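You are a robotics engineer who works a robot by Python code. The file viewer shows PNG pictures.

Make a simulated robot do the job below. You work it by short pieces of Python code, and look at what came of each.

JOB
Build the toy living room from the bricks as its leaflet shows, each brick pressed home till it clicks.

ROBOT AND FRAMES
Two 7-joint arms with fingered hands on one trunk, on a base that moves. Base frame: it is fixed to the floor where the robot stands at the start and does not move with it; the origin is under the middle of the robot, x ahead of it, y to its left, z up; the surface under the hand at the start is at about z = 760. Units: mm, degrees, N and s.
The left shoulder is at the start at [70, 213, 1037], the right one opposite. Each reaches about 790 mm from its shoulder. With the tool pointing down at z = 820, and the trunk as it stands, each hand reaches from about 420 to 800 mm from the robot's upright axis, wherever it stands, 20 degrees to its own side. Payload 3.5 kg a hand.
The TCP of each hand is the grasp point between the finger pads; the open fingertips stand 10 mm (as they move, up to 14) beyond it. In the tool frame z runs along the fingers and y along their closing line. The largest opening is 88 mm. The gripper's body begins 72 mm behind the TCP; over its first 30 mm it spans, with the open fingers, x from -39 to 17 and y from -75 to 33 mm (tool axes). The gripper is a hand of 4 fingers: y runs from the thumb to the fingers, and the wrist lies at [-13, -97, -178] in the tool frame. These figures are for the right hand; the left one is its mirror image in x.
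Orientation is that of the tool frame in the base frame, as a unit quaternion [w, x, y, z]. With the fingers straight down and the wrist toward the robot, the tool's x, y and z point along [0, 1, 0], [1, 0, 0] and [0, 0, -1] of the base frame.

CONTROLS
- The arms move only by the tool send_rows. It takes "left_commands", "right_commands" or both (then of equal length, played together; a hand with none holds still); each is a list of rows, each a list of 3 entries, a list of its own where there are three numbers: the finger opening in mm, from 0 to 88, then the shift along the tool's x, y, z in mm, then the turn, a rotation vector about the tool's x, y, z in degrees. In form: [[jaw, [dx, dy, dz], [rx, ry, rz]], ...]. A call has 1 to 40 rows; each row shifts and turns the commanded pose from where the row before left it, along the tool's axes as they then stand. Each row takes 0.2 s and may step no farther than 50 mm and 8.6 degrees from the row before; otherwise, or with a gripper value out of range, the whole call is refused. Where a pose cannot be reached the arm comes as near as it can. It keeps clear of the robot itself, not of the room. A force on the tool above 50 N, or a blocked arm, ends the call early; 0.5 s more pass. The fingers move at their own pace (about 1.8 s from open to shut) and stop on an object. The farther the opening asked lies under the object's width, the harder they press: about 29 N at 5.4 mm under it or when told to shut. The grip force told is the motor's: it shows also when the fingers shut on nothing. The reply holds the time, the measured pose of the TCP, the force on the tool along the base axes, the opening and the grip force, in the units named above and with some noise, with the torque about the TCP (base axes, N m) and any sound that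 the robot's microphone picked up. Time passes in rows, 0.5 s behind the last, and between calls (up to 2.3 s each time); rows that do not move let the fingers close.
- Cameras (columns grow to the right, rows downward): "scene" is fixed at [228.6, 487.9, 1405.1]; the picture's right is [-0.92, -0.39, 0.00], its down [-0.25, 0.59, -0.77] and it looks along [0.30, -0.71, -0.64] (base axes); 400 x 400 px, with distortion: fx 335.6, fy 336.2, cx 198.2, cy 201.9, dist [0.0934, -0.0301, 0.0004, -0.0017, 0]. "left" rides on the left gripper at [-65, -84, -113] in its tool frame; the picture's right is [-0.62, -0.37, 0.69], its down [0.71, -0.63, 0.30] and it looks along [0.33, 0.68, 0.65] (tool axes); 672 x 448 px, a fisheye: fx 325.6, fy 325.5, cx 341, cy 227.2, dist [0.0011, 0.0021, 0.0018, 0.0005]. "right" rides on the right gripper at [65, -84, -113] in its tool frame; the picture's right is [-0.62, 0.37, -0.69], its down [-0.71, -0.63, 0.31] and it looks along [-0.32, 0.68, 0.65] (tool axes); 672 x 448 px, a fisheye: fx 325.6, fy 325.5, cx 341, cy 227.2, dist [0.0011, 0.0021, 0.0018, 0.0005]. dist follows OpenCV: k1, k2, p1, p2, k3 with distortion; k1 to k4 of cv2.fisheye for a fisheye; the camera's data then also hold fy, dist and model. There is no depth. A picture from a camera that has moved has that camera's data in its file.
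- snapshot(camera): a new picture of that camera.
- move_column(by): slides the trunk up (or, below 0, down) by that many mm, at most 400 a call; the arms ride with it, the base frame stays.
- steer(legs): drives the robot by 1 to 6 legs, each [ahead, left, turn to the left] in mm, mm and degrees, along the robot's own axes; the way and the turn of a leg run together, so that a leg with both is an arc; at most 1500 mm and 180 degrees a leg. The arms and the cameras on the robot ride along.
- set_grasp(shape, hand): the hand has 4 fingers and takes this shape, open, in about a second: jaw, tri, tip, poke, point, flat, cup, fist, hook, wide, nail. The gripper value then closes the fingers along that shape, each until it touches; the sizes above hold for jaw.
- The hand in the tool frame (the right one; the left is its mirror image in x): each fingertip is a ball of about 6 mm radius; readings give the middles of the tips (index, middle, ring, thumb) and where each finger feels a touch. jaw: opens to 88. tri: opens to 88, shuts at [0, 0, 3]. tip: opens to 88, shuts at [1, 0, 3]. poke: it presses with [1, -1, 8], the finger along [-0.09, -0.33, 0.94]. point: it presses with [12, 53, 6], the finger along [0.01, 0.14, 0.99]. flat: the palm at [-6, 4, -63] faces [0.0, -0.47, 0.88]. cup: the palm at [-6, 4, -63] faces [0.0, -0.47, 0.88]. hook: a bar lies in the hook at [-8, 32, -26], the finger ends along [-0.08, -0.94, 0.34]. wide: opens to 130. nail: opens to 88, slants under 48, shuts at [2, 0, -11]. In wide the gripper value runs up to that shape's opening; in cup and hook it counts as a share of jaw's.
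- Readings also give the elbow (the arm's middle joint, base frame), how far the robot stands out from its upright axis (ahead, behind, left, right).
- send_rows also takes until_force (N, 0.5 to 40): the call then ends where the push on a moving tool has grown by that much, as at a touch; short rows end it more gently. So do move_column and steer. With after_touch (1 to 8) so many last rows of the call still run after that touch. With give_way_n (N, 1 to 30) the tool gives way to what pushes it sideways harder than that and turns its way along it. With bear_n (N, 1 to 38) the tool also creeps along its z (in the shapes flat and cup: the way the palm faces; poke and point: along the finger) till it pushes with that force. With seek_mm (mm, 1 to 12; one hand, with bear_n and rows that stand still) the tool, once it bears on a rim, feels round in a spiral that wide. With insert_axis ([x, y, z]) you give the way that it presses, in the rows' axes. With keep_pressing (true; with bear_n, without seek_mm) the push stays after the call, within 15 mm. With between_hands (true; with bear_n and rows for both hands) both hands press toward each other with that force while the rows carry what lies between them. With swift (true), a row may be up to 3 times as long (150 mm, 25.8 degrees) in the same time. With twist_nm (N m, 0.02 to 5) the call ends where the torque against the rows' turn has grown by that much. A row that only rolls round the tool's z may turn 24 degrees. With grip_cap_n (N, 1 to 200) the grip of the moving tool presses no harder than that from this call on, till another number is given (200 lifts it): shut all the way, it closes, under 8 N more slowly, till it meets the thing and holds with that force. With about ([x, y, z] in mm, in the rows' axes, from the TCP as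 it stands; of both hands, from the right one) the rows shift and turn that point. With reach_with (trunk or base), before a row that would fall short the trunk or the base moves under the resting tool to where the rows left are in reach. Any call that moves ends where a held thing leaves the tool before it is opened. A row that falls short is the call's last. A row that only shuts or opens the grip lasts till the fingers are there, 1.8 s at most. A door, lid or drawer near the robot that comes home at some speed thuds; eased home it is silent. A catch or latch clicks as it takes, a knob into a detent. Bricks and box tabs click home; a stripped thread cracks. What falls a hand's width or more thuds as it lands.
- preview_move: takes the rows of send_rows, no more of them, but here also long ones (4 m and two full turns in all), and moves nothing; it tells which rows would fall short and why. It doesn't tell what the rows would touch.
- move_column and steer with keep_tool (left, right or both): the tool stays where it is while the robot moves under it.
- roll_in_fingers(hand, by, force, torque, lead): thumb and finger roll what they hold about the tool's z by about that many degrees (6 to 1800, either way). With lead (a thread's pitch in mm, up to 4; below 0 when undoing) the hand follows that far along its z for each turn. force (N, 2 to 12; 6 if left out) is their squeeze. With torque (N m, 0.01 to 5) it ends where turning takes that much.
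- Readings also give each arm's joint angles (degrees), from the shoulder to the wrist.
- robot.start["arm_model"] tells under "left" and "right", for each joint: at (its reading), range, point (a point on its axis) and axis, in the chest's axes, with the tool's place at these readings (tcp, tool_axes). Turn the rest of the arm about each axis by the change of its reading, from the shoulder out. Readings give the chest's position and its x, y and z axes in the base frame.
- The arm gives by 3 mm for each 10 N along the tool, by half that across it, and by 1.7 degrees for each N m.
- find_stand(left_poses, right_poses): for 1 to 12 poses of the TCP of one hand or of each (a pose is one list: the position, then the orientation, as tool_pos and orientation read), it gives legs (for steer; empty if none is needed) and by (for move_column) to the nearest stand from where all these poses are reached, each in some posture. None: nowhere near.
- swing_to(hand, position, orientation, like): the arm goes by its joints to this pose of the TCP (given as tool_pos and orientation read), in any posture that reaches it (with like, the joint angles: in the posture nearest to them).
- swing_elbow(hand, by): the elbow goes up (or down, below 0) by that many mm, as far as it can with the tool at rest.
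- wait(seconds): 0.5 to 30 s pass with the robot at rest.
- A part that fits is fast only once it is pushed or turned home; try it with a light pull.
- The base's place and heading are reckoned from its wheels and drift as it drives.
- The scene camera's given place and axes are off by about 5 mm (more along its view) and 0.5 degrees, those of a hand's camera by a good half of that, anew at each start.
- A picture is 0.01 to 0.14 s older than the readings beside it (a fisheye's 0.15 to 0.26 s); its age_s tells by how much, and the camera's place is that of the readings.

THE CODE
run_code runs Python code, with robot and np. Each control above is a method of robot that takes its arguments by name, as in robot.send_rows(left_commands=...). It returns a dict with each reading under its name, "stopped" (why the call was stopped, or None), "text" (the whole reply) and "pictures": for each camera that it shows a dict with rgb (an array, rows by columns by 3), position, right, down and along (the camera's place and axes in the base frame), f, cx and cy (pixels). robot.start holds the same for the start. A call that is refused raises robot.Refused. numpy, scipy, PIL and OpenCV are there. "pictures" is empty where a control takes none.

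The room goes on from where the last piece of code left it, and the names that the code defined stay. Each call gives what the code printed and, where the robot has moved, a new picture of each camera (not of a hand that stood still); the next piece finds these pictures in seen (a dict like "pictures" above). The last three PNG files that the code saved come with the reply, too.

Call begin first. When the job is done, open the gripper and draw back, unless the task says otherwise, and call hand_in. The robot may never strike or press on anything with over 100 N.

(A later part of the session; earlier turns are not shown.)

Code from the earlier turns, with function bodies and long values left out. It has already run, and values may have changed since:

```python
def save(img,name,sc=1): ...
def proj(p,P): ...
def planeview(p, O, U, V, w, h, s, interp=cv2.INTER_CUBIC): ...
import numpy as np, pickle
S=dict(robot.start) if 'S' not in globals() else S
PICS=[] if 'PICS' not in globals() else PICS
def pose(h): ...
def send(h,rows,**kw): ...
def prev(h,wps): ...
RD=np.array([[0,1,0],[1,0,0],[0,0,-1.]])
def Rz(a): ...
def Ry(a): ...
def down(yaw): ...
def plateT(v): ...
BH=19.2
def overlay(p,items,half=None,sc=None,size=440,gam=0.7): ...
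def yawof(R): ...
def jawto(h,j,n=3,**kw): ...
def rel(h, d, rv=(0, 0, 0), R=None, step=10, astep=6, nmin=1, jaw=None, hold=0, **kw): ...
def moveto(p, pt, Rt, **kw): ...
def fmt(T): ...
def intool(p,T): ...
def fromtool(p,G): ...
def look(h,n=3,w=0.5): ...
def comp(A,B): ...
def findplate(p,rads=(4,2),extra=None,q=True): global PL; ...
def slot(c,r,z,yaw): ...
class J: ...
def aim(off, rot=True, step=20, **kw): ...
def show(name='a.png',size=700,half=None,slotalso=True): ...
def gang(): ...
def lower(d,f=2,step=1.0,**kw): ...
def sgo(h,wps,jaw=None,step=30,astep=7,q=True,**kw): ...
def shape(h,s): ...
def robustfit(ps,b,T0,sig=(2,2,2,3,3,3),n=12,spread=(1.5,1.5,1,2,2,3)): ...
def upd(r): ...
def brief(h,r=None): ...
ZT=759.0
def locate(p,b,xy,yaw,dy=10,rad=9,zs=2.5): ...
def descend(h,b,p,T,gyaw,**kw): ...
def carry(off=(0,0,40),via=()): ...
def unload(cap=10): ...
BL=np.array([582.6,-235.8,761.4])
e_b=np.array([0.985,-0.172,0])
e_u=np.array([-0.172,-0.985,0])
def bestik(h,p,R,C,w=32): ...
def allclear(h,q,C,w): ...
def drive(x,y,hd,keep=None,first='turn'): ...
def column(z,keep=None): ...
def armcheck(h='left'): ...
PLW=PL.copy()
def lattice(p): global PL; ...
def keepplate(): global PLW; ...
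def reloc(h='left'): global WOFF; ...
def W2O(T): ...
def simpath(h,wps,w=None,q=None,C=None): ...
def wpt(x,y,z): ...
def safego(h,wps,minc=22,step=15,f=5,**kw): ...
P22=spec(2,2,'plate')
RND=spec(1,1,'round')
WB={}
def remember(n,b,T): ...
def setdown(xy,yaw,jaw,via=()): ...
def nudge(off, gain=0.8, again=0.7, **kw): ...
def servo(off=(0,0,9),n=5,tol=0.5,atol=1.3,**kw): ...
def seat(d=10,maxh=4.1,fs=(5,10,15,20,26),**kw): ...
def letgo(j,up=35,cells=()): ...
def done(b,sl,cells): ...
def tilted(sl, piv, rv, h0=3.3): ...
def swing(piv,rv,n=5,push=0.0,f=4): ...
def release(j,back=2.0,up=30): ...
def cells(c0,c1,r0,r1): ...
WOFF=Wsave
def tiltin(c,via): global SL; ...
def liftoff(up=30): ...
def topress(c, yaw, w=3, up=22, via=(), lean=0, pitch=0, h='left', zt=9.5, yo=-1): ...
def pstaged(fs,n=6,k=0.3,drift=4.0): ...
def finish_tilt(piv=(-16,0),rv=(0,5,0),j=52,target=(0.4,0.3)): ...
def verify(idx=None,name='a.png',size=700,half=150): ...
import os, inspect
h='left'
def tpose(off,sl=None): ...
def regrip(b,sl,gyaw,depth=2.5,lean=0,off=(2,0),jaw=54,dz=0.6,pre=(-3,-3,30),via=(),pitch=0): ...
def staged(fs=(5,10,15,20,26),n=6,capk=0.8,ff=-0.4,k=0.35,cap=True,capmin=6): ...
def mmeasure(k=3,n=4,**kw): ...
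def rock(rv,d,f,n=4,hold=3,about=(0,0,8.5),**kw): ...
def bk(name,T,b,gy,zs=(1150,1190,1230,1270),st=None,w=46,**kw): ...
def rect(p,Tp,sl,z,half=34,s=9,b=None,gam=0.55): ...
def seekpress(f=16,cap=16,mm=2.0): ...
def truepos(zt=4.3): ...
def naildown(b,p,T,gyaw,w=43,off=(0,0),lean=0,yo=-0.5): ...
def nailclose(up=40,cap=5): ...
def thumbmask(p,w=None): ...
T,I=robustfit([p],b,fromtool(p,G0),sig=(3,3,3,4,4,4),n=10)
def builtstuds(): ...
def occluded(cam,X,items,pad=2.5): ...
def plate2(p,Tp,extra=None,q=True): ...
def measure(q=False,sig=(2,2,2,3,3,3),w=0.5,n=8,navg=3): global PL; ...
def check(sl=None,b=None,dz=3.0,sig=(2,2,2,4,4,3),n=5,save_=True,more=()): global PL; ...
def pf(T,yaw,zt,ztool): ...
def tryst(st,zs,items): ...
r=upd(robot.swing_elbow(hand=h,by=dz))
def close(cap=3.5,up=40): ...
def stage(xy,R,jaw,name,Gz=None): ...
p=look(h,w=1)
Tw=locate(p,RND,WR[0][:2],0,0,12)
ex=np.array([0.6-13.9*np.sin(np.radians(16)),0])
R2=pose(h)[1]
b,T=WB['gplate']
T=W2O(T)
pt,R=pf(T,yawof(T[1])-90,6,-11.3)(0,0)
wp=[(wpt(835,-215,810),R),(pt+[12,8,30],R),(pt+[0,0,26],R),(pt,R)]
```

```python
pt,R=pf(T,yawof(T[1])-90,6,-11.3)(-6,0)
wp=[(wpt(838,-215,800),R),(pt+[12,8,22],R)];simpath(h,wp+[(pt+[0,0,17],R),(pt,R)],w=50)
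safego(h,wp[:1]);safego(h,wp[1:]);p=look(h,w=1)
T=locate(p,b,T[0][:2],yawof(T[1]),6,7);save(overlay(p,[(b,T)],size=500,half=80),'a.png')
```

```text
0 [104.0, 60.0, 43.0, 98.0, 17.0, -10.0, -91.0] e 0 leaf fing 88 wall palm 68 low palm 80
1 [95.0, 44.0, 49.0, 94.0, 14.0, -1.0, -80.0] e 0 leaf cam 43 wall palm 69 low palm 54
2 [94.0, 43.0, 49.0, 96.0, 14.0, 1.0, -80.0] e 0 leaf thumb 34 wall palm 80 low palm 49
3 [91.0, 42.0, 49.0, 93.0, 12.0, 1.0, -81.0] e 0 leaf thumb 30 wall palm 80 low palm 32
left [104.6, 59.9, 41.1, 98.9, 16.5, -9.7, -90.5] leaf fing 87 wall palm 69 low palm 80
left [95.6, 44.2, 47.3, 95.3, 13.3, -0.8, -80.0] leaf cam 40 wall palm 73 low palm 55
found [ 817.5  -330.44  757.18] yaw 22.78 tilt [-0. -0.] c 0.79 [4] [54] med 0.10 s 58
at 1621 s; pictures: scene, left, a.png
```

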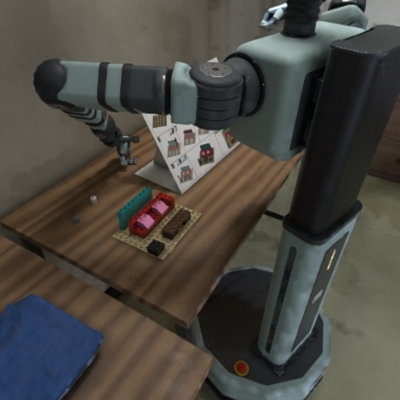

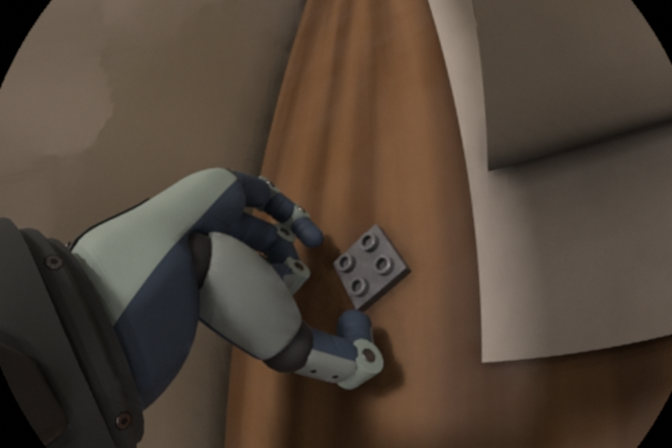

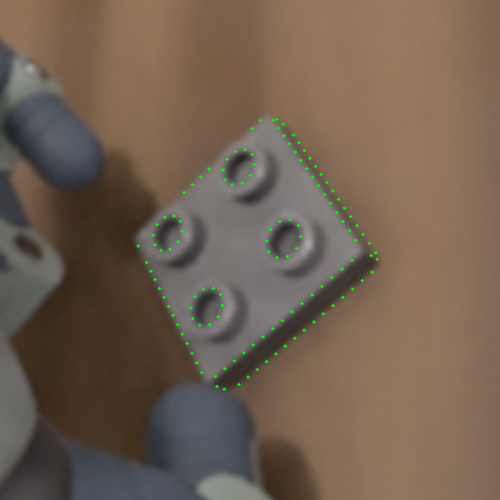

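```python
def naildown(b,p,T,gyaw,w=43,off=(0,0),lean=0,yo=-0.5,h1=16):
    def gp(T,dz):
        R=Rz(yawof(T[1])+gyaw)@RD@Ry(lean);c=T[0]*[1,1,0]+T[1]@[off[0],off[1],0]+[0,0,ZT+6+dz];return c-R@[-0.4,yo,-11.3],R
    t=prev(h,[gp(T,h1),gp(T,-2)])
    if 'every row' not in t: raise RuntimeError(t[:300])
    moveto(p,*gp(T,h1),step=6,until_force=3)
    p=look(h);T2,I=robustfit([p],b,T,sig=(4,4,1,0.01,0.01,3),n=3);print('above',fmt(T2),I['ns'],'s %.0f'%I['s'])
    if np.linalg.norm(T2[0]-T[0])>5: raise RuntimeError('moved')
    r=moveto(p,*gp(T2,5),step=3,until_force=3)
    if not r['stopped']: r=rel(h,[0,0,-9],step=1,until_force=2.5)
    brief(h,r);print(S['left_fingertips'])
    p=look(h);T4,I=robustfit([p],b,T2,sig=(3,3,1,0.01,0.01,3),n=3);G=intool(p,T4);print('down',fmt(T4),I['ns'],'s %.0f'%I['s'],'G',G[0])
    J.h,J.b,J.G,J.p,J.Tb=h,b,G,p,T4;save(overlay(p,[(b,T4)],size=500,half=80),'a.png')
naildown(b,p,T,-90,off=(-0.6,0.8),lean=-5);armcheck()
```

```text
above [ 817.95 -330.49  757.51] yaw 22.92 tilt [ 0. -0.] [3] s 44
left t 1624.8 pos [817.9, -330.5, 756.0] F [-0.4, -0.5, -0.2] w 42.4 g 0.0 touch None STOP stopped in row 5 (left hand): the force 
[[0.5, 26.9, -11.7], [8.2, -3.0, -39.0], [21.3, -5.8, -46.0], [-1.1, -28.0, -10.9]]
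down [ 818.34 -330.69  758.14] yaw 22.79 tilt [-0. -0.] [3] s 44 G [ 0.7   0.16 -1.91]
left [93.3, 42.0, 46.7, 95.4, 11.6, 3.1, -79.8] leaf thumb 31 wall palm 82 low palm 37
at 1625 s; pictures: scene, left, a.png
```

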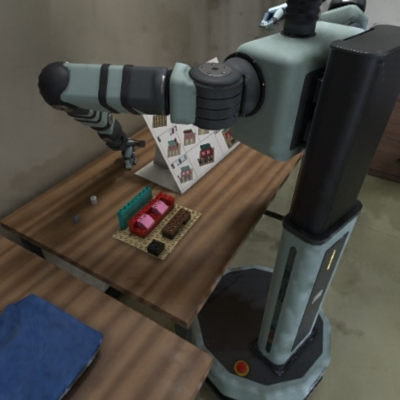

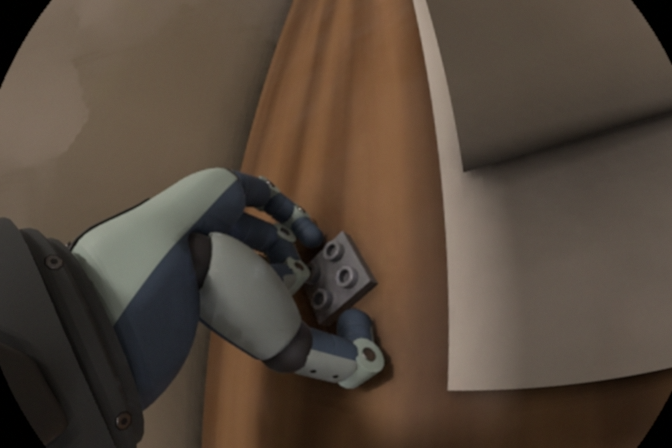

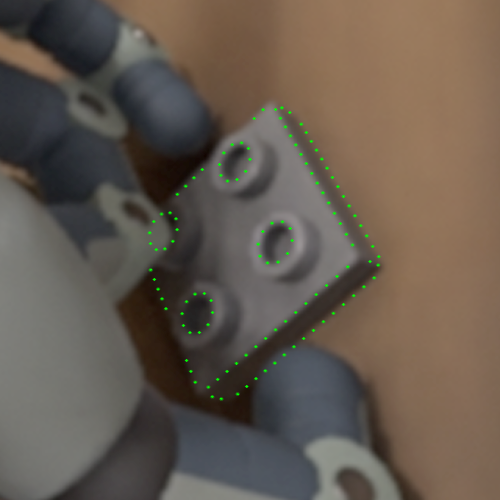

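```python
nailclose();armcheck();save(overlay(J.p,[(J.b,J.Tb)],size=500,half=80),'a.png')
```

```text
left t 1626.5 pos [817.8, -330.7, 755.6] F [-1.4, 0.4, 2.4] w 42.8 g 0.2 touch [[-2.4, 25.3, -3.6], None, None, [3.1, -23.8, -4.0]] 
left t 1628.6 pos [817.9, -330.0, 756.7] F [-0.2, 0.6, 3.2] w 26.5 g 4.9 touch [[-2.2, 15.3, -10.0], None, None, [0.7, -16.9, -8.8]] 
[[-1.5, 19.1, -10.1], [8.2, -3.0, -47.5], [20.4, -5.5, -51.7], [-0.3, -20.7, -11.1]]
left t 1629.6 pos [816.2, -330.2, 769.5] F [0.5, 0.0, -0.1] w 25.7 g 4.5 touch [[-0.1, 13.9, -8.5], None, None, [0.8, -17.2, -6.0]] 
held G [ 0.27 -0.72 -1.14] [ 7.98 -5.62 -0.91] [4] s 46 [[-2.1, 17.9, -10.7], [8.0, -2.4, -48.5], [20.8, -6.2, -52.8], [-0.3, -20.7, -11.1]]
left [95.8, 42.8, 46.5, 97.3, 13.0, 3.0, -78.8] leaf cam 31 wall palm 81 low palm 52
at 1630 s; pictures: scene, left, a.png
```

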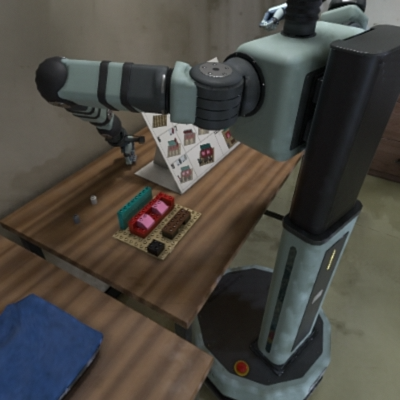

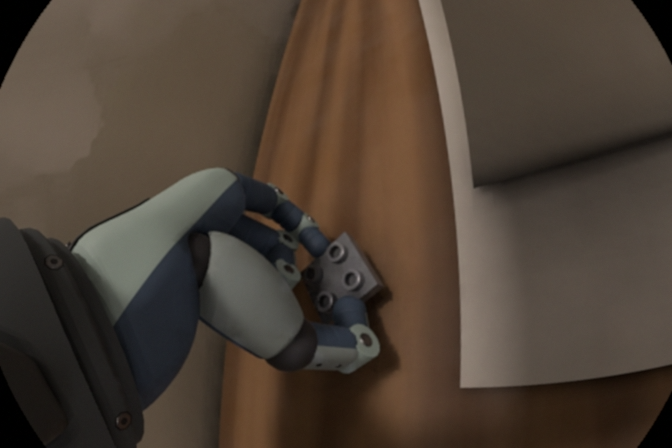

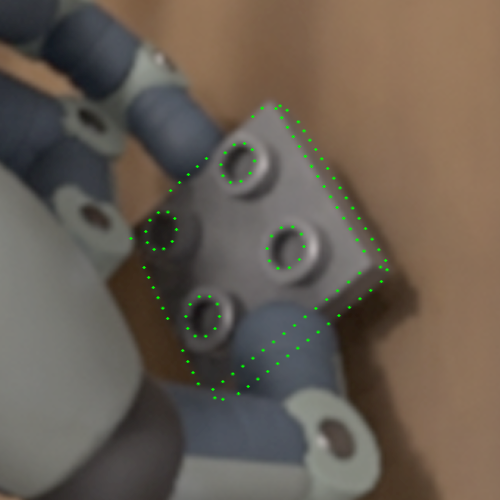

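```python
R=pose(h)[1];p0=pose(h)[0]
safego(h,[(p0+[14,10,4],R),(np.array([835,-240,778.]),R),(np.array([800,-198,766.]),R)])
p=look(h);T,I=robustfit([p],J.b,fromtool(p,J.G),sig=(2,2,2,5,5,3),n=5);J.G=intool(p,T);print(fmt(T),gang(),I['s']);brief(h)
r=rel(h,[0,0,-14],step=1,until_force=2);brief(h,r)
r=jawto(h,43,3);brief(h,r);r=rel(h,[0,0,14],step=3,until_force=3);r=rel(h,[8,4,20],step=8)
p=look(h);T=locate(p,P22,T[0][:2],yawof(T[1]),8,7);remember('gplate',P22,T);save(overlay(p,[(P22,T)],size=400,half=70),'a.png')
```

```text
left [96.7, 43.9, 45.8, 95.4, 12.9, 0.0, -79.8] leaf cam 42 wall palm 68 low palm 56
left [101.5, 55.7, 39.7, 98.9, 11.7, -5.3, -87.9] leaf fing 69 wall palm 74 low palm 60
Traceback (most recent call last):
  File "code244", line 2, in <module>
    safego(h,[(p0+[14,10,4],R),(np.array([835,-240,778.]),R),(np.array([800,-198,766.]),R)])
    ~~~~~~^^^^^^^^^^^^^^^^^^^^^^^^^^^^^^^^^^^^^^^^^^^^^^^^^^^^^^^^^^^^^^^^^^^^^^^^^^^^^^^^^^
  File "code81", line 8, in safego
    if c[0]<minc: raise RuntimeError('clearance '+c[1])
                  ^^^^^^^^^^^^^^^^^^^^^^^^^^^^^^^^^^^^^
RuntimeError: clearance leaf fing 62 wall palm 113 low palm 46
at 1636 s; pictures: scene, left
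```

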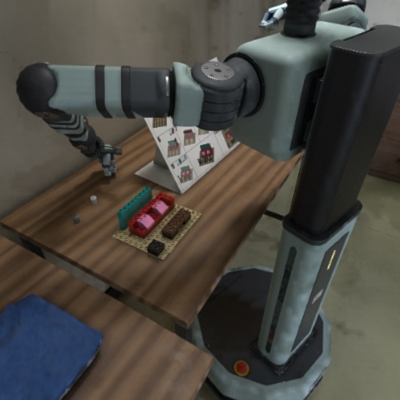

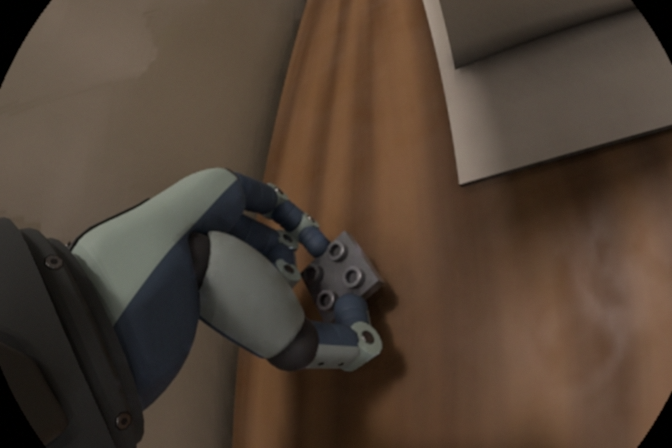

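```python
sgo(h,[(np.array([800,-198,767.]),R)],step=12,until_force=4)
p=look(h);T,I=robustfit([p],J.b,fromtool(p,J.G),sig=(2,2,2,5,5,3),n=5);J.G=intool(p,T);print(fmt(T),gang(),I['s']);brief(h)
r=rel(h,[0,0,-14],step=1,until_force=2);brief(h,r)
r=jawto(h,43,3);brief(h,r);r=rel(h,[0,0,14],step=3,until_force=3);r=rel(h,[8,4,20],step=8)
p=look(h);T=locate(p,P22,T[0][:2],yawof(T[1]),8,7);remember('gplate',P22,T);save(overlay(p,[(P22,T)],size=400,half=70),'a.png')
```

```text
[ 799.9  -198.7   767.52] yaw 22.60 tilt [-2.12 -6.04] [ 9.59 -4.35 -0.82] 39.25697794920005
left t 1638.7 pos [798.6, -199.1, 766.6] F [0.0, 0.1, -0.1] w 25.9 g 4.8 touch [[0.5, 14.9, -7.9], None, None, [2.0, -17.3, -5.1]] 
left t 1641.8 pos [798.6, -199.1, 758.2] F [0.1, -0.2, 0.4] w 26.0 g 5.0 touch [[0.1, 14.3, -8.8], None, None, [0.7, -16.8, -5.7]] STOP stopped in row 13 (left hand): the force
left t 1643.4 pos [798.9, -199.6, 758.2] F [0.5, -0.5, -0.4] w 42.3 g 0.0 touch None 
found [ 799.34 -197.77  758.32] yaw 22.77 tilt [0. 0.] c 0.81 [4] [59] med 0.05 s 63
gplate [ 795.29 -192.63  758.32] yaw 22.95 tilt [0. 0.]
at 1647 s; pictures: scene, left, a.png
```

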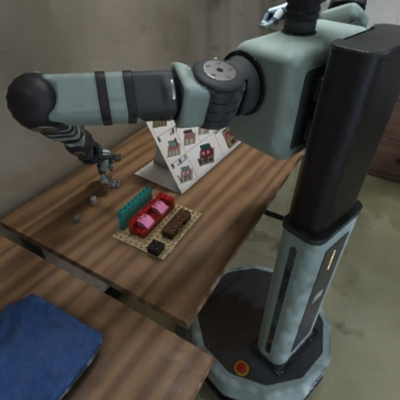

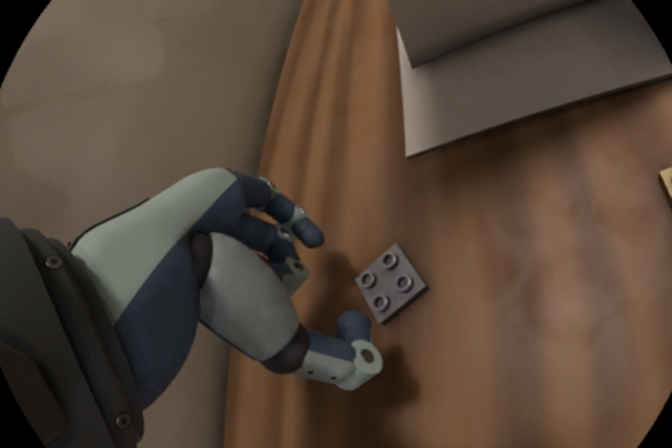

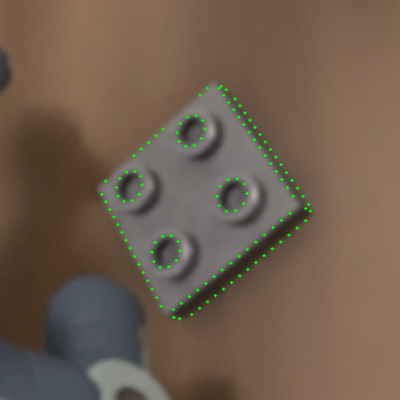

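```python
sgo(h,[(np.array([800,-150,850.]),down(-75)),(np.array([720,-90,885.]),down(-90))]);column(1200,'left');armcheck()
p=look(h);findplate(p,(5,3));Tp,n=findplate(p,(2,));Tp,n=plate2(p,Tp,q=False);PL=np.r_[Tp[0],yawof(Tp[1])];print(PL,PLW);keepplate()
Tp=plateT(PL);sg=comp(Tp,slot(0.5,7.5,BH,0));s1=comp(Tp,slot(0,8,BH+6.4,0));s2=comp(Tp,slot(8,8,BH+6.4,0))
items=[('gp',pf(W2O(WB['gplate'][1]),-67,6,-11.3)(0,0)),('gr',pf(W2O(WB['gr'][1]),-20,14,3)(0,0)),('wr',pf(W2O(WB['wr'][1]),-20,14,3)(0,0)),('slot gp',pf(sg,-6,6,-11.3)(0,0)),('slot gr',pf(s1,-20,14,3)(0,0)),('slot wr',pf(s2,-70,14,3)(0,0))]
tryst((155,-271,-15),(1150,1200,1250),items)
```

```text
chest [290.0, -258.9, 1197.1] None
left [131.7, 103.2, 39.6, 119.5, 60.4, -14.2, -135.0] leaf palm 126 wall wrist 219 low palm 166
plate2 71 [584.76 -90.77 770.02  -6.41   0.34   0.02] 0.191
[584.76 -90.77 770.02  -6.41] [581.04 -85.29 769.84  -6.22]
(155, -271, -15) gp (8, 1150, [92.0, 24.0, 17.0, 56.0, -20.0, -25.0, -67.0], 'leaf fing 53 wall palm 119 low palm 34') [8, 8, -999]
(155, -271, -15) gr (30, 1150, [107.0, 42.0, 7.0, 79.0, -8.0, 1.0, -47.0], 'leaf cam 179 wall palm 139 low palm 56') [30, 30, 30]
(155, -271, -15) wr (29, 1150, [106.0, 31.0, 12.0, 80.0, -2.0, 7.0, -37.0], 'leaf cam 98 wall palm 120 low palm 55') [29, 29, 29]
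(155, -271, -15) slot gp (34, 1150, [80.0, 100.0, 52.0, 135.0, 7.0, 43.0, -85.0], 'leaf fing 224 wall palm 393 low palm 60') [34, 34, 34]
(155, -271, -15) slot gr (63, 1150, [88.0, 111.0, 57.0, 136.0, 23.0, 27.0, -94.0], 'leaf fing 230 wall palm 399 low palm 89') [63, 63, 63]
(155, -271, -15) slot wr (63, 1150, [84.0, 87.0, 65.0, 133.0, 30.0, 9.0, -113.0], 'leaf fing 108 wall palm 402 low palm 89') [63, 63, 63]
   right leaf fing 196 wall palm 381 low upper 341 standok 209
at 1651 s; pictures: scene, right, left
```

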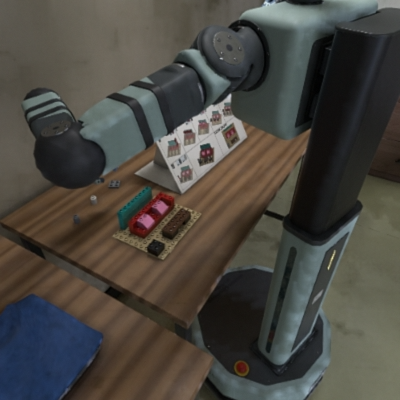

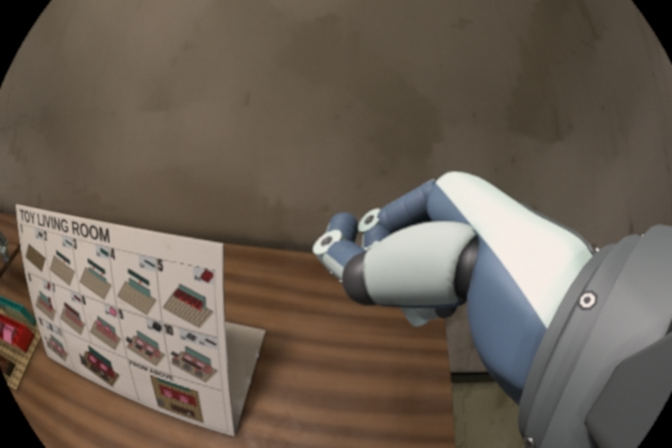

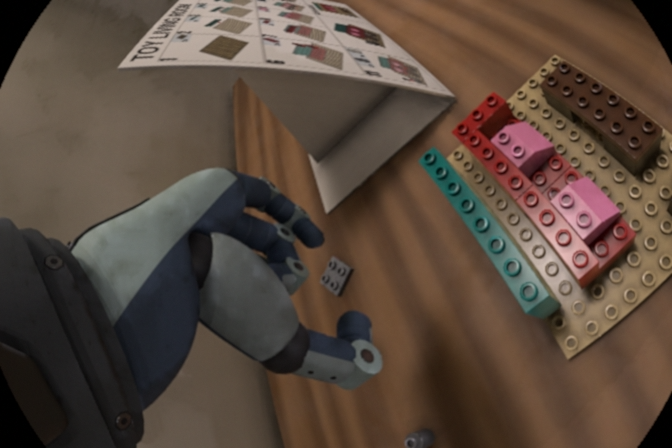

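```python
drive(155,-271,-15,'left',first='move');armcheck();p=reloc();print(WOFF[0],yawof(WOFF[1]),S['robot x, y, heading'])
column(1170,'left')
b,T=WB['gplate'];T=W2O(T);pt,R=pf(T,yawof(T[1])-90,6,-11.3)(0,0)
wp=[(np.array([790,-150,850.]),R),(pt+[8,4,32],R)];simpath(h,wp+[(pt,R)],w=50);print(prev(h,wp+[(pt,R)]))
sgo(h,wp,step=20);p=look(h,w=1);T=locate(p,b,T[0][:2],yawof(T[1]),6,8);save(overlay(p,[(b,T)],size=400,half=80),'a.png');armcheck()
```

```text
at [152.3, -276.0, -14.8] None [718.4, -85.2, 885.5] [472.3, -750.5, 1139.8]
left [109.7, 56.0, 37.5, 81.4, 24.6, -40.9, -124.5] leaf palm 129 wall wrist 221 low palm 167
reloc 22 [581.33 -88.84 770.99  -6.17] d [ 0.95 -2.54  0.97  0.05]
[ 0.87 -3.09  0.  ] 0.05444035682183608 [152.3, -276.0, -14.9]
chest [157.3, -277.4, 1172.5] None
0 [98.0, 47.0, 50.0, 72.0, 21.0, -27.0, -100.0] e 0 leaf palm 122 wall palm 131 low palm 131
1 [86.0, 36.0, 52.0, 57.0, 14.0, -28.0, -98.0] e 0 leaf fing 67 wall palm 111 low palm 66
2 [81.0, 34.0, 53.0, 55.0, 12.0, -27.0, -98.0] e 0 leaf fing 51 wall palm 119 low palm 34
every row is in reach
left fingertips at the last pose, as now bent (base frame): [[808.0, -220.0, 764.0], [803.0, -190.0, 794.0], [814.0, -182.0, 801.0], [786.0, -170.0, 765.0]]
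found [ 796.6  -195.71  758.18] yaw 22.92 tilt [-0.  0.] c 0.83 [4] [56] med 0.09 s 60
left [86.8, 35.6, 50.1, 57.9, 12.3, -28.1, -96.5] leaf fing 72 wall palm 110 low palm 69
at 1661 s; pictures: scene, right, left, a.png
```

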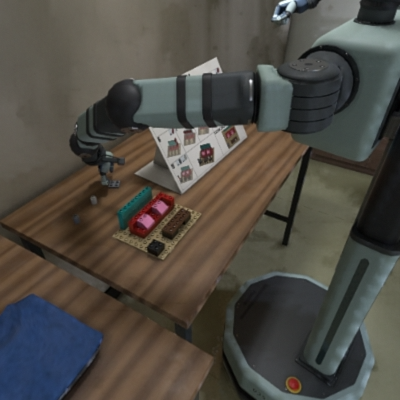

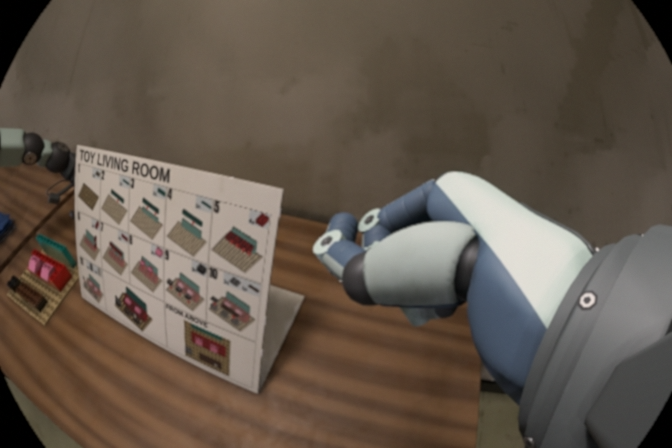

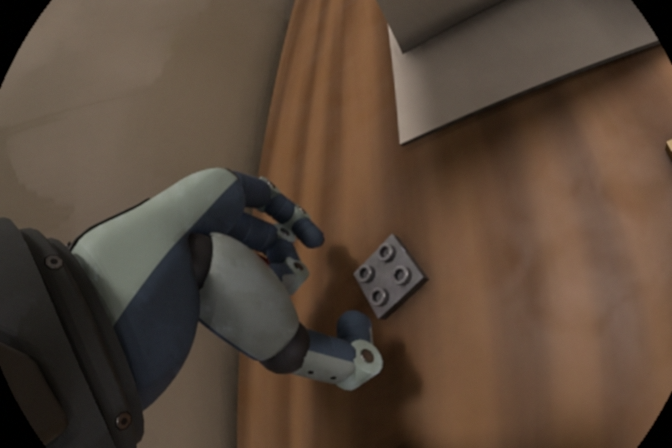

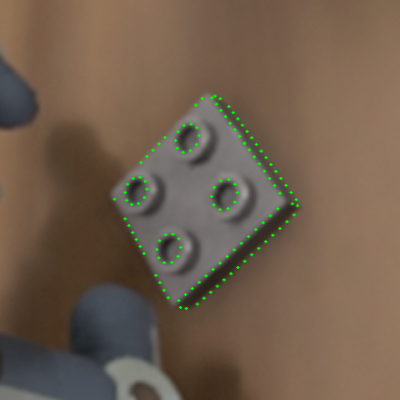

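```python
naildown(b,p,T,-90,off=(-0.9,0.6),lean=2);nailclose()
SL=slot(0.5,7.5,BH,90);J.sl=SL;J.occ=[]
if S['left_grip_width']>20 and S.get('left_touch'):
    R=pose(h)[1]
    sgo(h,[(np.array([790,-160,840.]),R),(np.array([720,-40,865.]),down(-40))],step=20,astep=5);column(1240,'left')
    pt,Rt=tpose((0,0,30));via=[(np.array([560,10,860.]),down(-10))]
    simpath(h,via+[(pt,Rt),tpose((0,0,0))])
    carry((0,0,30),via=via);measure(sig=(2,2,2,6,6,3));armcheck();show(size=600,half=130)
```

```text
above [ 797.38 -196.43  757.94] yaw 23.12 tilt [-0.  0.] [4] s 52
left t 1666.0 pos [796.6, -196.0, 756.4] F [0.2, 0.2, 1.2] w 42.9 g 0.1 touch [[-3.1, 24.7, -3.5], None, None, None] STOP stopped in row 7 (left hand): the force 
[[-0.4, 27.1, -10.7], [7.5, -2.5, -40.2], [21.0, -6.4, -46.6], [0.8, -28.0, -10.7]]
down [ 797.19 -195.52  758.48] yaw 23.06 tilt [-0. -0.] [3] s 40 G [ 0.55 -0.33 -1.68]
left t 1667.7 pos [797.4, -196.5, 756.1] F [-1.0, 0.2, 3.3] w 43.7 g 0.0 touch [[-3.6, 26.1, -4.3], None, None, None] 
left t 1669.7 pos [797.1, -196.1, 755.7] F [-0.3, 0.2, 3.8] w 27.1 g 5.1 touch [[-1.5, 15.5, -8.0], None, None, [-0.1, -17.6, -10.5]] 
[[-1.9, 17.8, -11.2], [8.2, -3.1, -46.1], [21.1, -4.7, -51.8], [-1.1, -22.0, -11.0]]
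left t 1670.6 pos [796.2, -197.5, 769.7] F [-0.4, 1.2, 0.3] w 26.5 g 5.0 touch [[-0.4, 15.2, -8.3], None, None, [1.3, -17.1, -6.1]] 
held G [2.34 0.48 1.35] [-6.31 -5.2  -1.51] [0] s 16 [[-1.5, 18.2, -10.9], [7.5, -3.0, -46.6], [20.4, -4.6, -53.1], [-1.1, -22.0, -11.0]]
chest [157.5, -275.5, 1237.3] None
0 [100.0, 106.0, 39.0, 130.0, 15.0, 34.0, -91.0] e 0 leaf fing 247 wall palm 376 low palm 141
1 [93.0, 86.0, 30.0, 129.0, 5.0, 51.0, -78.0] e 0 leaf palm 223 wall palm 388 low palm 96
2 [86.0, 78.0, 29.0, 123.0, -6.0, 51.0, -78.0] e 0 leaf cam 214 wall palm 388 low palm 66
err [-1.82 -4.78 29.72] [11.72 -0.22  0.74] | G [0.28 0.52 0.76] [ 5.36 -5.42 -0.64] ns [3] [39] med 0.19 s 33 np 65
left [99.3, 83.1, 21.3, 128.4, 1.5, 51.8, -76.9] leaf palm 222 wall palm 390 low palm 97
at 1679 s; pictures: scene, right, left, a.png
```

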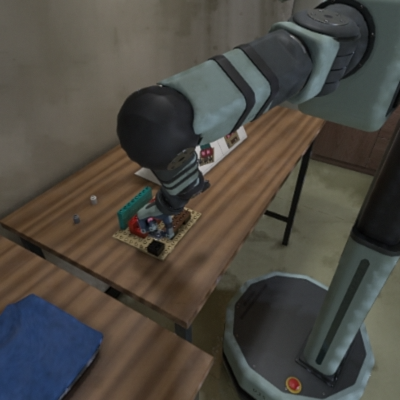

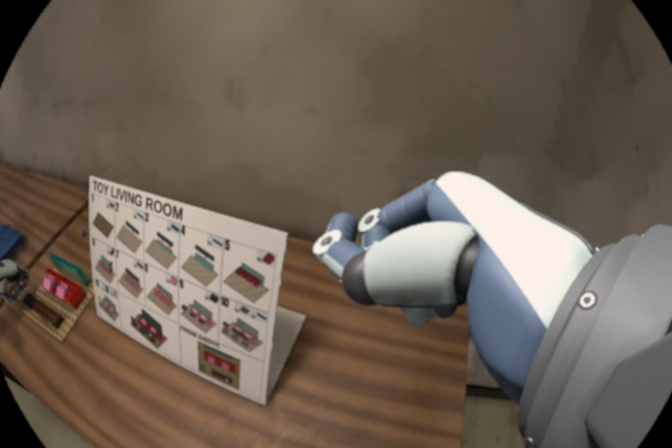

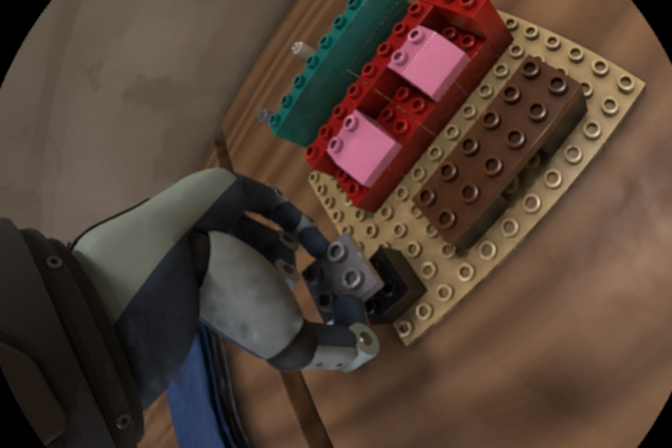

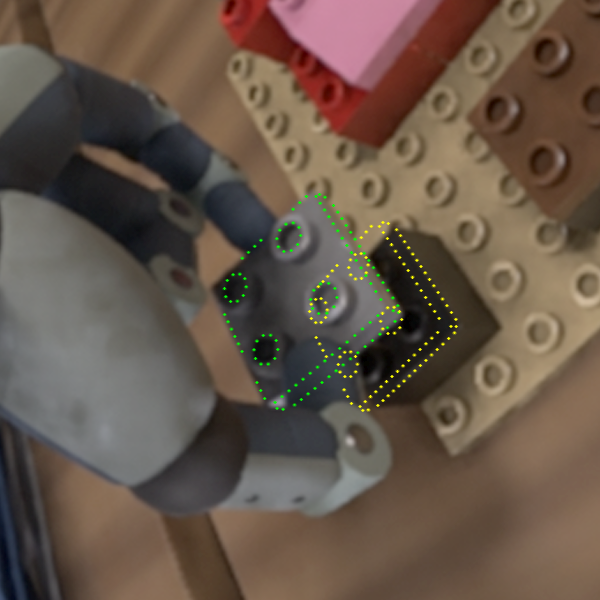

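```python
aim((0.8,0.6,16),step=6,until_force=3);measure(n=6,sig=(2,2,2,5,5,3))
print(servo((0.8,0.6,6.5),n=3,tol=0.5,atol=1.8));show(size=600,half=100);brief(h)
```

```text
err [ 0.63  1.81 17.14] [3.38 0.41 0.2 ] | G [ 0.2  -0.16 -0.43] [ 8.71 -5.1  -0.05] ns [3] [38] med 0.12 s 36 np 71
err [-0.5   0.44  7.45] [0.83 0.06 0.1 ] | G [ 0.06 -0.45 -0.69] [ 9.34 -4.88 -0.09] ns [4] [39] med 0.09 s 38 np 68
err [1.12 0.95 5.82] [0.76 1.1  0.62] | G [ 0.24 -0.57 -0.58] [10.18 -4.03  0.55] ns [4] [40] med 0.14 s 41 np 68
True
left t 1683.6 pos [546.1, -3.1, 790.3] F [-1.1, -0.1, -0.3] w 25.7 g 5.3 touch [[0.0, 15.2, -7.8], None, None, [2.2, -15.1, -5.3]]
at 1684 s; pictures: scene, left, a.png
```

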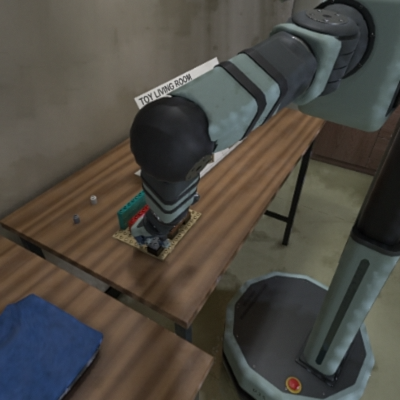

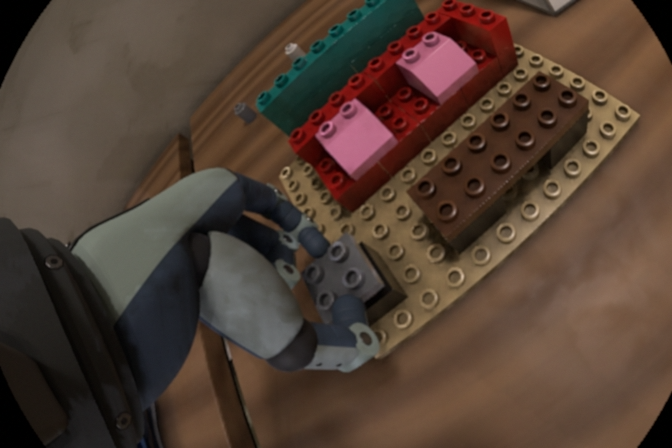

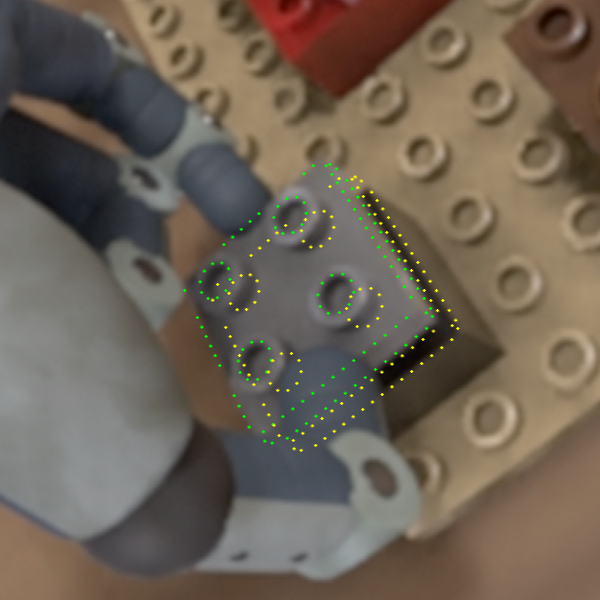

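```python
r=lower(6,2);mmeasure(2);truepos(4.4);truepos(3.8);show(size=600,half=100,slotalso=False)
```

```text
left t 1685.4 pos [546.8, -4.3, 787.6] F [0.3, -0.9, 0.9] w 26.0 g 5.3 touch [[0.2, 14.4, -7.4], None, None, [2.2, -15.6, -4.7]] STOP stopped in row 6 (left hand): the force 
err [2.39 0.63 3.43] [ 1.39 -0.35  0.54] | G [ 0.36 -0.04 -0.84] [10.81 -5.47  0.38] ns [4] [32] med 0.11 s 38 np 67
err [2.53 0.76 3.3 ] [ 1.11 -0.3   0.26] | G [ 0.37  0.07 -0.7 ] [10.56 -5.38  0.08] ns [4] [33] med 0.10 s 35 np 66
MEAN [ 2.46  0.69  3.36  1.25 -0.32  0.4 ]
true if at 4.4: [1.79 0.28 4.4 ] bias [0.66 0.41]
true if at 3.8: [2.18 0.52 3.8 ] bias [0.28 0.17]
at 1686 s; pictures: scene, a.png
```

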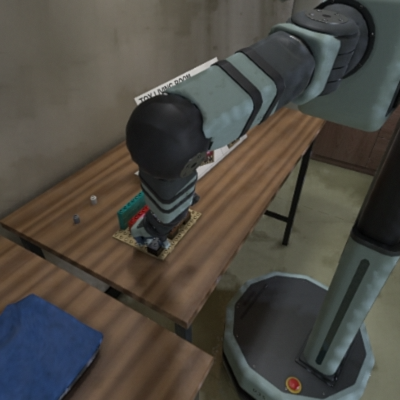

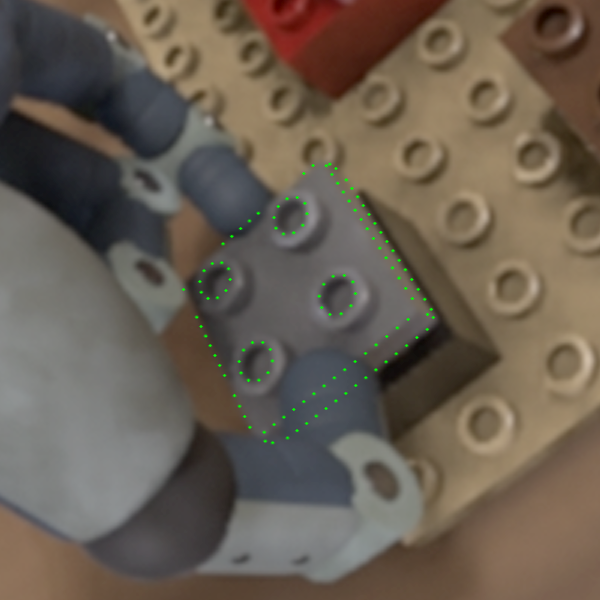

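```python
r=rel(h,J.Tp[1]@[-1.8,-0.25,0],step=0.6,until_force=2.5);brief(h,r);mmeasure(2);truepos(4.4);truepos(3.8)
```

```text
left t 1687.4 pos [545.2, -3.5, 788.2] F [-0.2, -0.2, -0.2] w 26.0 g 5.5 touch [[0.1, 15.8, -8.0], None, None, [1.9, -15.5, -5.1]] 
err [1.02 0.5  4.14] [ 1.44 -0.26  0.03] | G [ 0.37 -0.02 -0.65] [10.91 -5.32 -0.12] ns [4] [30] med 0.14 s 35 np 67
err [0.85 0.47 3.83] [ 1.69 -0.77  0.11] | G [ 0.43 -0.16 -0.4 ] [11.17 -5.83 -0.06] ns [4] [32] med 0.12 s 36 np 67
MEAN [ 0.93  0.49  3.99  1.57 -0.51  0.07]
true if at 4.4: [0.67 0.32 4.4 ] bias [0.26 0.16]
true if at 3.8: [1.05 0.56 3.8 ] bias [-0.12 -0.07]
at 1688 s; pictures: scene
```

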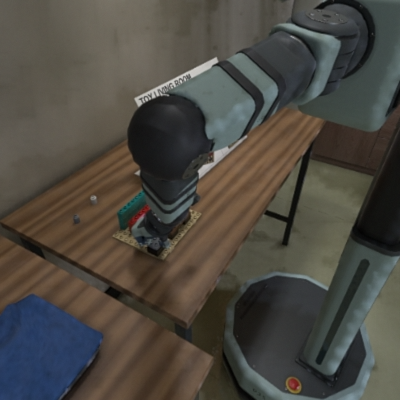

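```python
R=pose(h)[1];ax=[float(v) for v in R.T@[0,0,-1.]]
r=lower(3,1.5);measure(n=4)
r=send(h,[[0,[0,0,0],[0,0,0]]]*6,bear_n=4,insert_axis=ax);brief(h,r);measure(n=4,sig=(3,3,3,3,3,3))
r=send(h,[[0,[0,0,0],[0,0,0]]]*6,bear_n=8,grip_cap_n=8,insert_axis=ax);brief(h,r);measure(n=4,sig=(3,3,3,3,3,3));show(size=600,half=100,slotalso=False)
```

```text
left t 1689.6 pos [543.4, -2.4, 787.0] F [0.1, -0.1, -1.0] w 26.1 g 4.8 touch [[0.6, 15.1, -8.0], None, None, [2.3, -16.3, -5.0]] STOP stopped in row 3 (left hand): the force 
err [0.91 0.68 2.14] [ 1.29 -0.85  0.14] | G [ 0.51 -0.23 -0.24] [10.74 -5.96  0.24] ns [4] [32] med 0.10 s 36 np 66
left t 1691.4 pos [544.6, -5.0, 786.0] F [-0.4, 0.3, 3.6] w 26.7 g 5.2 touch [[1.2, 15.0, -8.6], None, None, [0.8, -17.6, -6.2]] 
err [0.34 0.49 2.69] [ 1.73 -0.86  0.8 ] | G [ 0.42 -0.9  -1.75] [11.19 -5.94  0.9 ] ns [3] [30] med 0.12 s 33 np 67
left t 1693.5 pos [543.9, -3.5, 785.1] F [-0.7, 1.8, 8.6] w 26.8 g 7.4 touch [[1.6, 14.7, -7.1], None, None, [0.9, -17.1, -5.7]] 
err [0.96 0.64 1.81] [ 1.16 -1.21  0.09] | G [ 0.61 -0.3  -1.62] [10.68 -6.25  0.14] ns [4] [33] med 0.08 s 39 np 65
at 1694 s; pictures: scene, left, a.png
```

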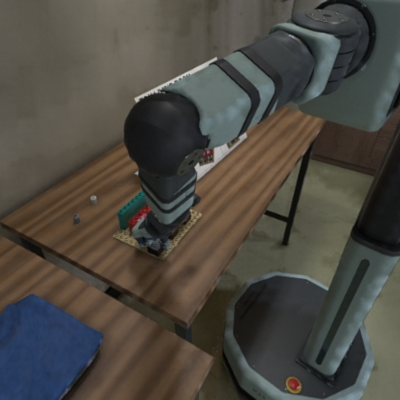

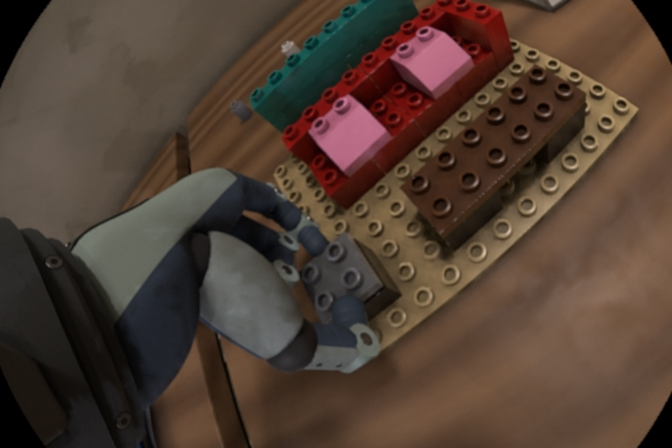

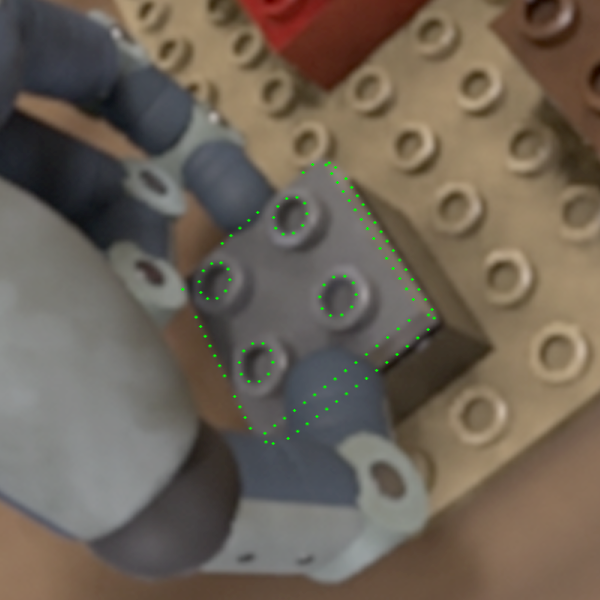

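```python
ok=staged((12,15),capk=0.9,capmin=10,ff=0);print(ok);measure(n=4,sig=(3,3,3,3,3,3))
```

```text
left t 1695.4 pos [543.9, -4.6, 782.8] F [-1.9, 2.5, 10.1] w 27.2 g 10.6 touch [[2.0, 14.7, -7.0], None, None, [1.7, -17.3, -6.0]] 
  >> t=1696.8 heard: click
left t 1696.8 pos [545.1, -4.0, 781.2] F [-0.8, 1.9, 13.6] w 27.5 g 13.6 touch [[1.2, 15.0, -7.7], None, None, [-0.6, -16.6, -7.9]] 
True
err [ 0.72  0.62 -0.72] [ 1.63 -0.8   0.71] | G [ 0.19 -0.55 -2.9 ] [11.15 -5.76  0.86] ns [3] [36] med 0.12 s 36 np 64
at 1697 s; pictures: scene, left
```

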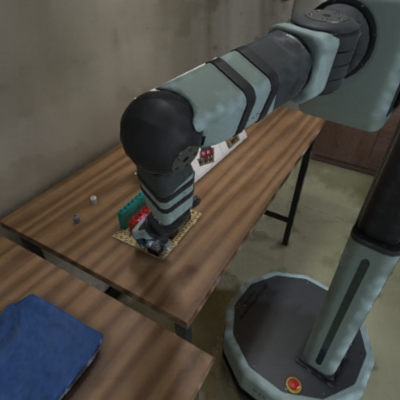

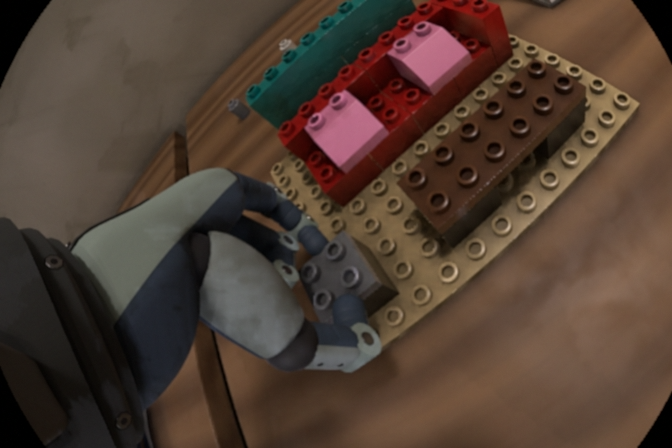

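```python
unload(5);r=jawto(h,40,3);brief(h,r);r=rel(h,[0,0,12],step=2,until_force=3);brief(h,r);r=rel(h,[10,10,55],step=10,until_force=3)
e=check(dz=0);done(P22,SL,[]);del WB['gplate']
print(len(PICS),[f for f in os.listdir('.') if f.endswith('.png')])
up=(151.5*e_b+[0,0,263.5]);L_=np.linalg.norm(up);up/=L_;nrm=np.cross(up,e_u);nrm*=np.sign(-nrm[0])
def bestpic(u,t):
    X=BL+u*e_u+t*L_*up;sc=[]
    for i,p_ in enumerate(PICS):
        if p_['cam']=='scene': continue
        v=p_['position']-X;d=np.linalg.norm(v);uv=proj(p_,X)
        if v@nrm>0.5*d and 60<uv[0]<612 and 50<uv[1]<400 and -v@p_['along']>0.5*d: sc.append(((v@nrm/d)**0.7/d,i))
    return sorted(sc)[::-1][:8]
for nm,u,t in (('above',350,0.17),('11',45,0.17),('final',190,0.17)): print(nm,[(round(1/s),i) for s,i in bestpic(u,t)])
```

```text
left t 1699.2 pos [542.6, -2.9, 783.6] F [0.3, -1.1, 1.5] w 26.3 g 5.3 touch [[-0.1, 15.1, -7.9], None, None, [0.2, -16.4, -6.9]] 
left t 1700.8 pos [542.6, -3.0, 783.7] F [-0.2, 0.1, -0.3] w 40.5 g 0.0 touch None 
left t 1702.5 pos [543.0, -2.5, 794.9] F [-0.3, 0.4, -0.1] w 40.6 g 0.1 touch None 
check [ 0.92  0.33 -2.46] [-0.63 -0.85 -0.13] [4] s 52 np 81 PL [581.94 -86.89 771.28  -5.5 ]
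504 ['a.png', 'c.png', 's.png', 'v.png', 'l.png', 'f.png', 'b.png']
above [(175, 3), (230, 2), (273, 4), (391, 1), (414, 83), (495, 0), (509, 416), (518, 420)]
11 [(162, 275), (165, 262), (168, 274), (168, 251), (172, 273), (179, 272), (193, 232), (195, 238)]
final [(240, 418), (241, 419), (250, 417), (260, 420), (264, 416), (293, 6), (308, 281), (308, 282)]
at 1706 s; pictures: scene, left, a.png
```

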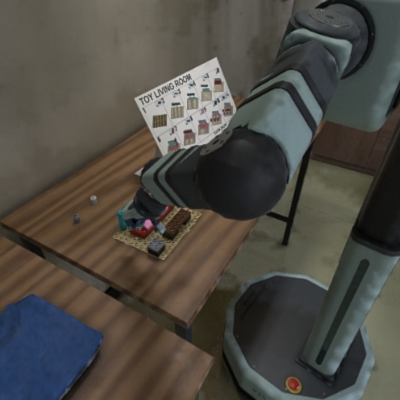

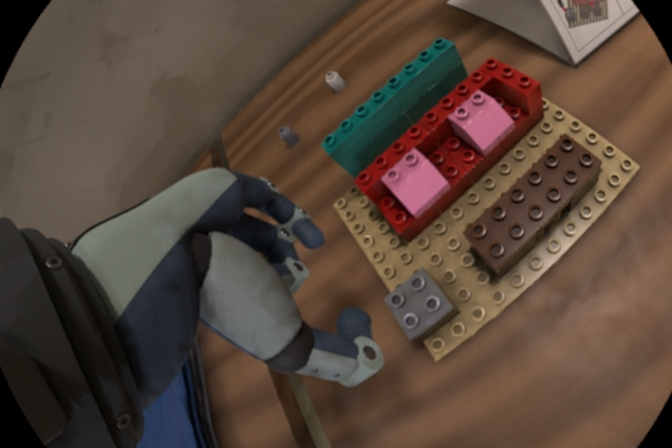

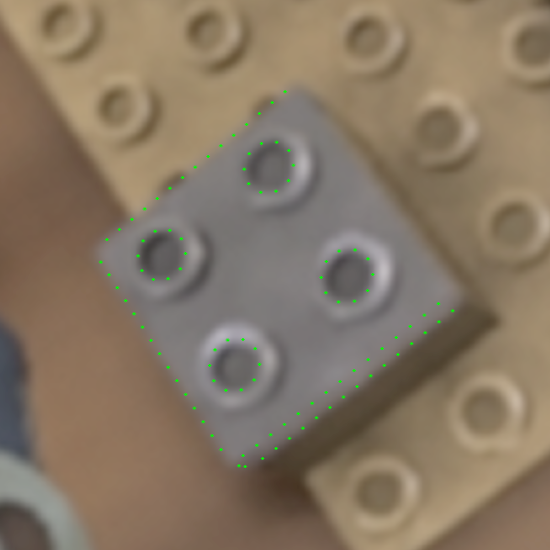

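```python
def panel(i,u0,u1,t0,t1,s=4.5):
    im=planeview(PICS[i],BL+u0*e_u+t1*L_*up,e_u,-up,u1-u0,(t1-t0)*L_,s);return (255*(im/255.)**0.8).astype(np.uint8)
save(np.hstack([panel(3,270,430,-0.02,0.38,5),panel(275,-10,110,-0.02,0.38,5)]),'a.png');save(np.hstack([panel(418,100,280,-0.02,0.38,4),panel(6,100,280,-0.02,0.38,4)]),'b.png')
```

```text
at 1706 s; pictures: a.png, b.png
```

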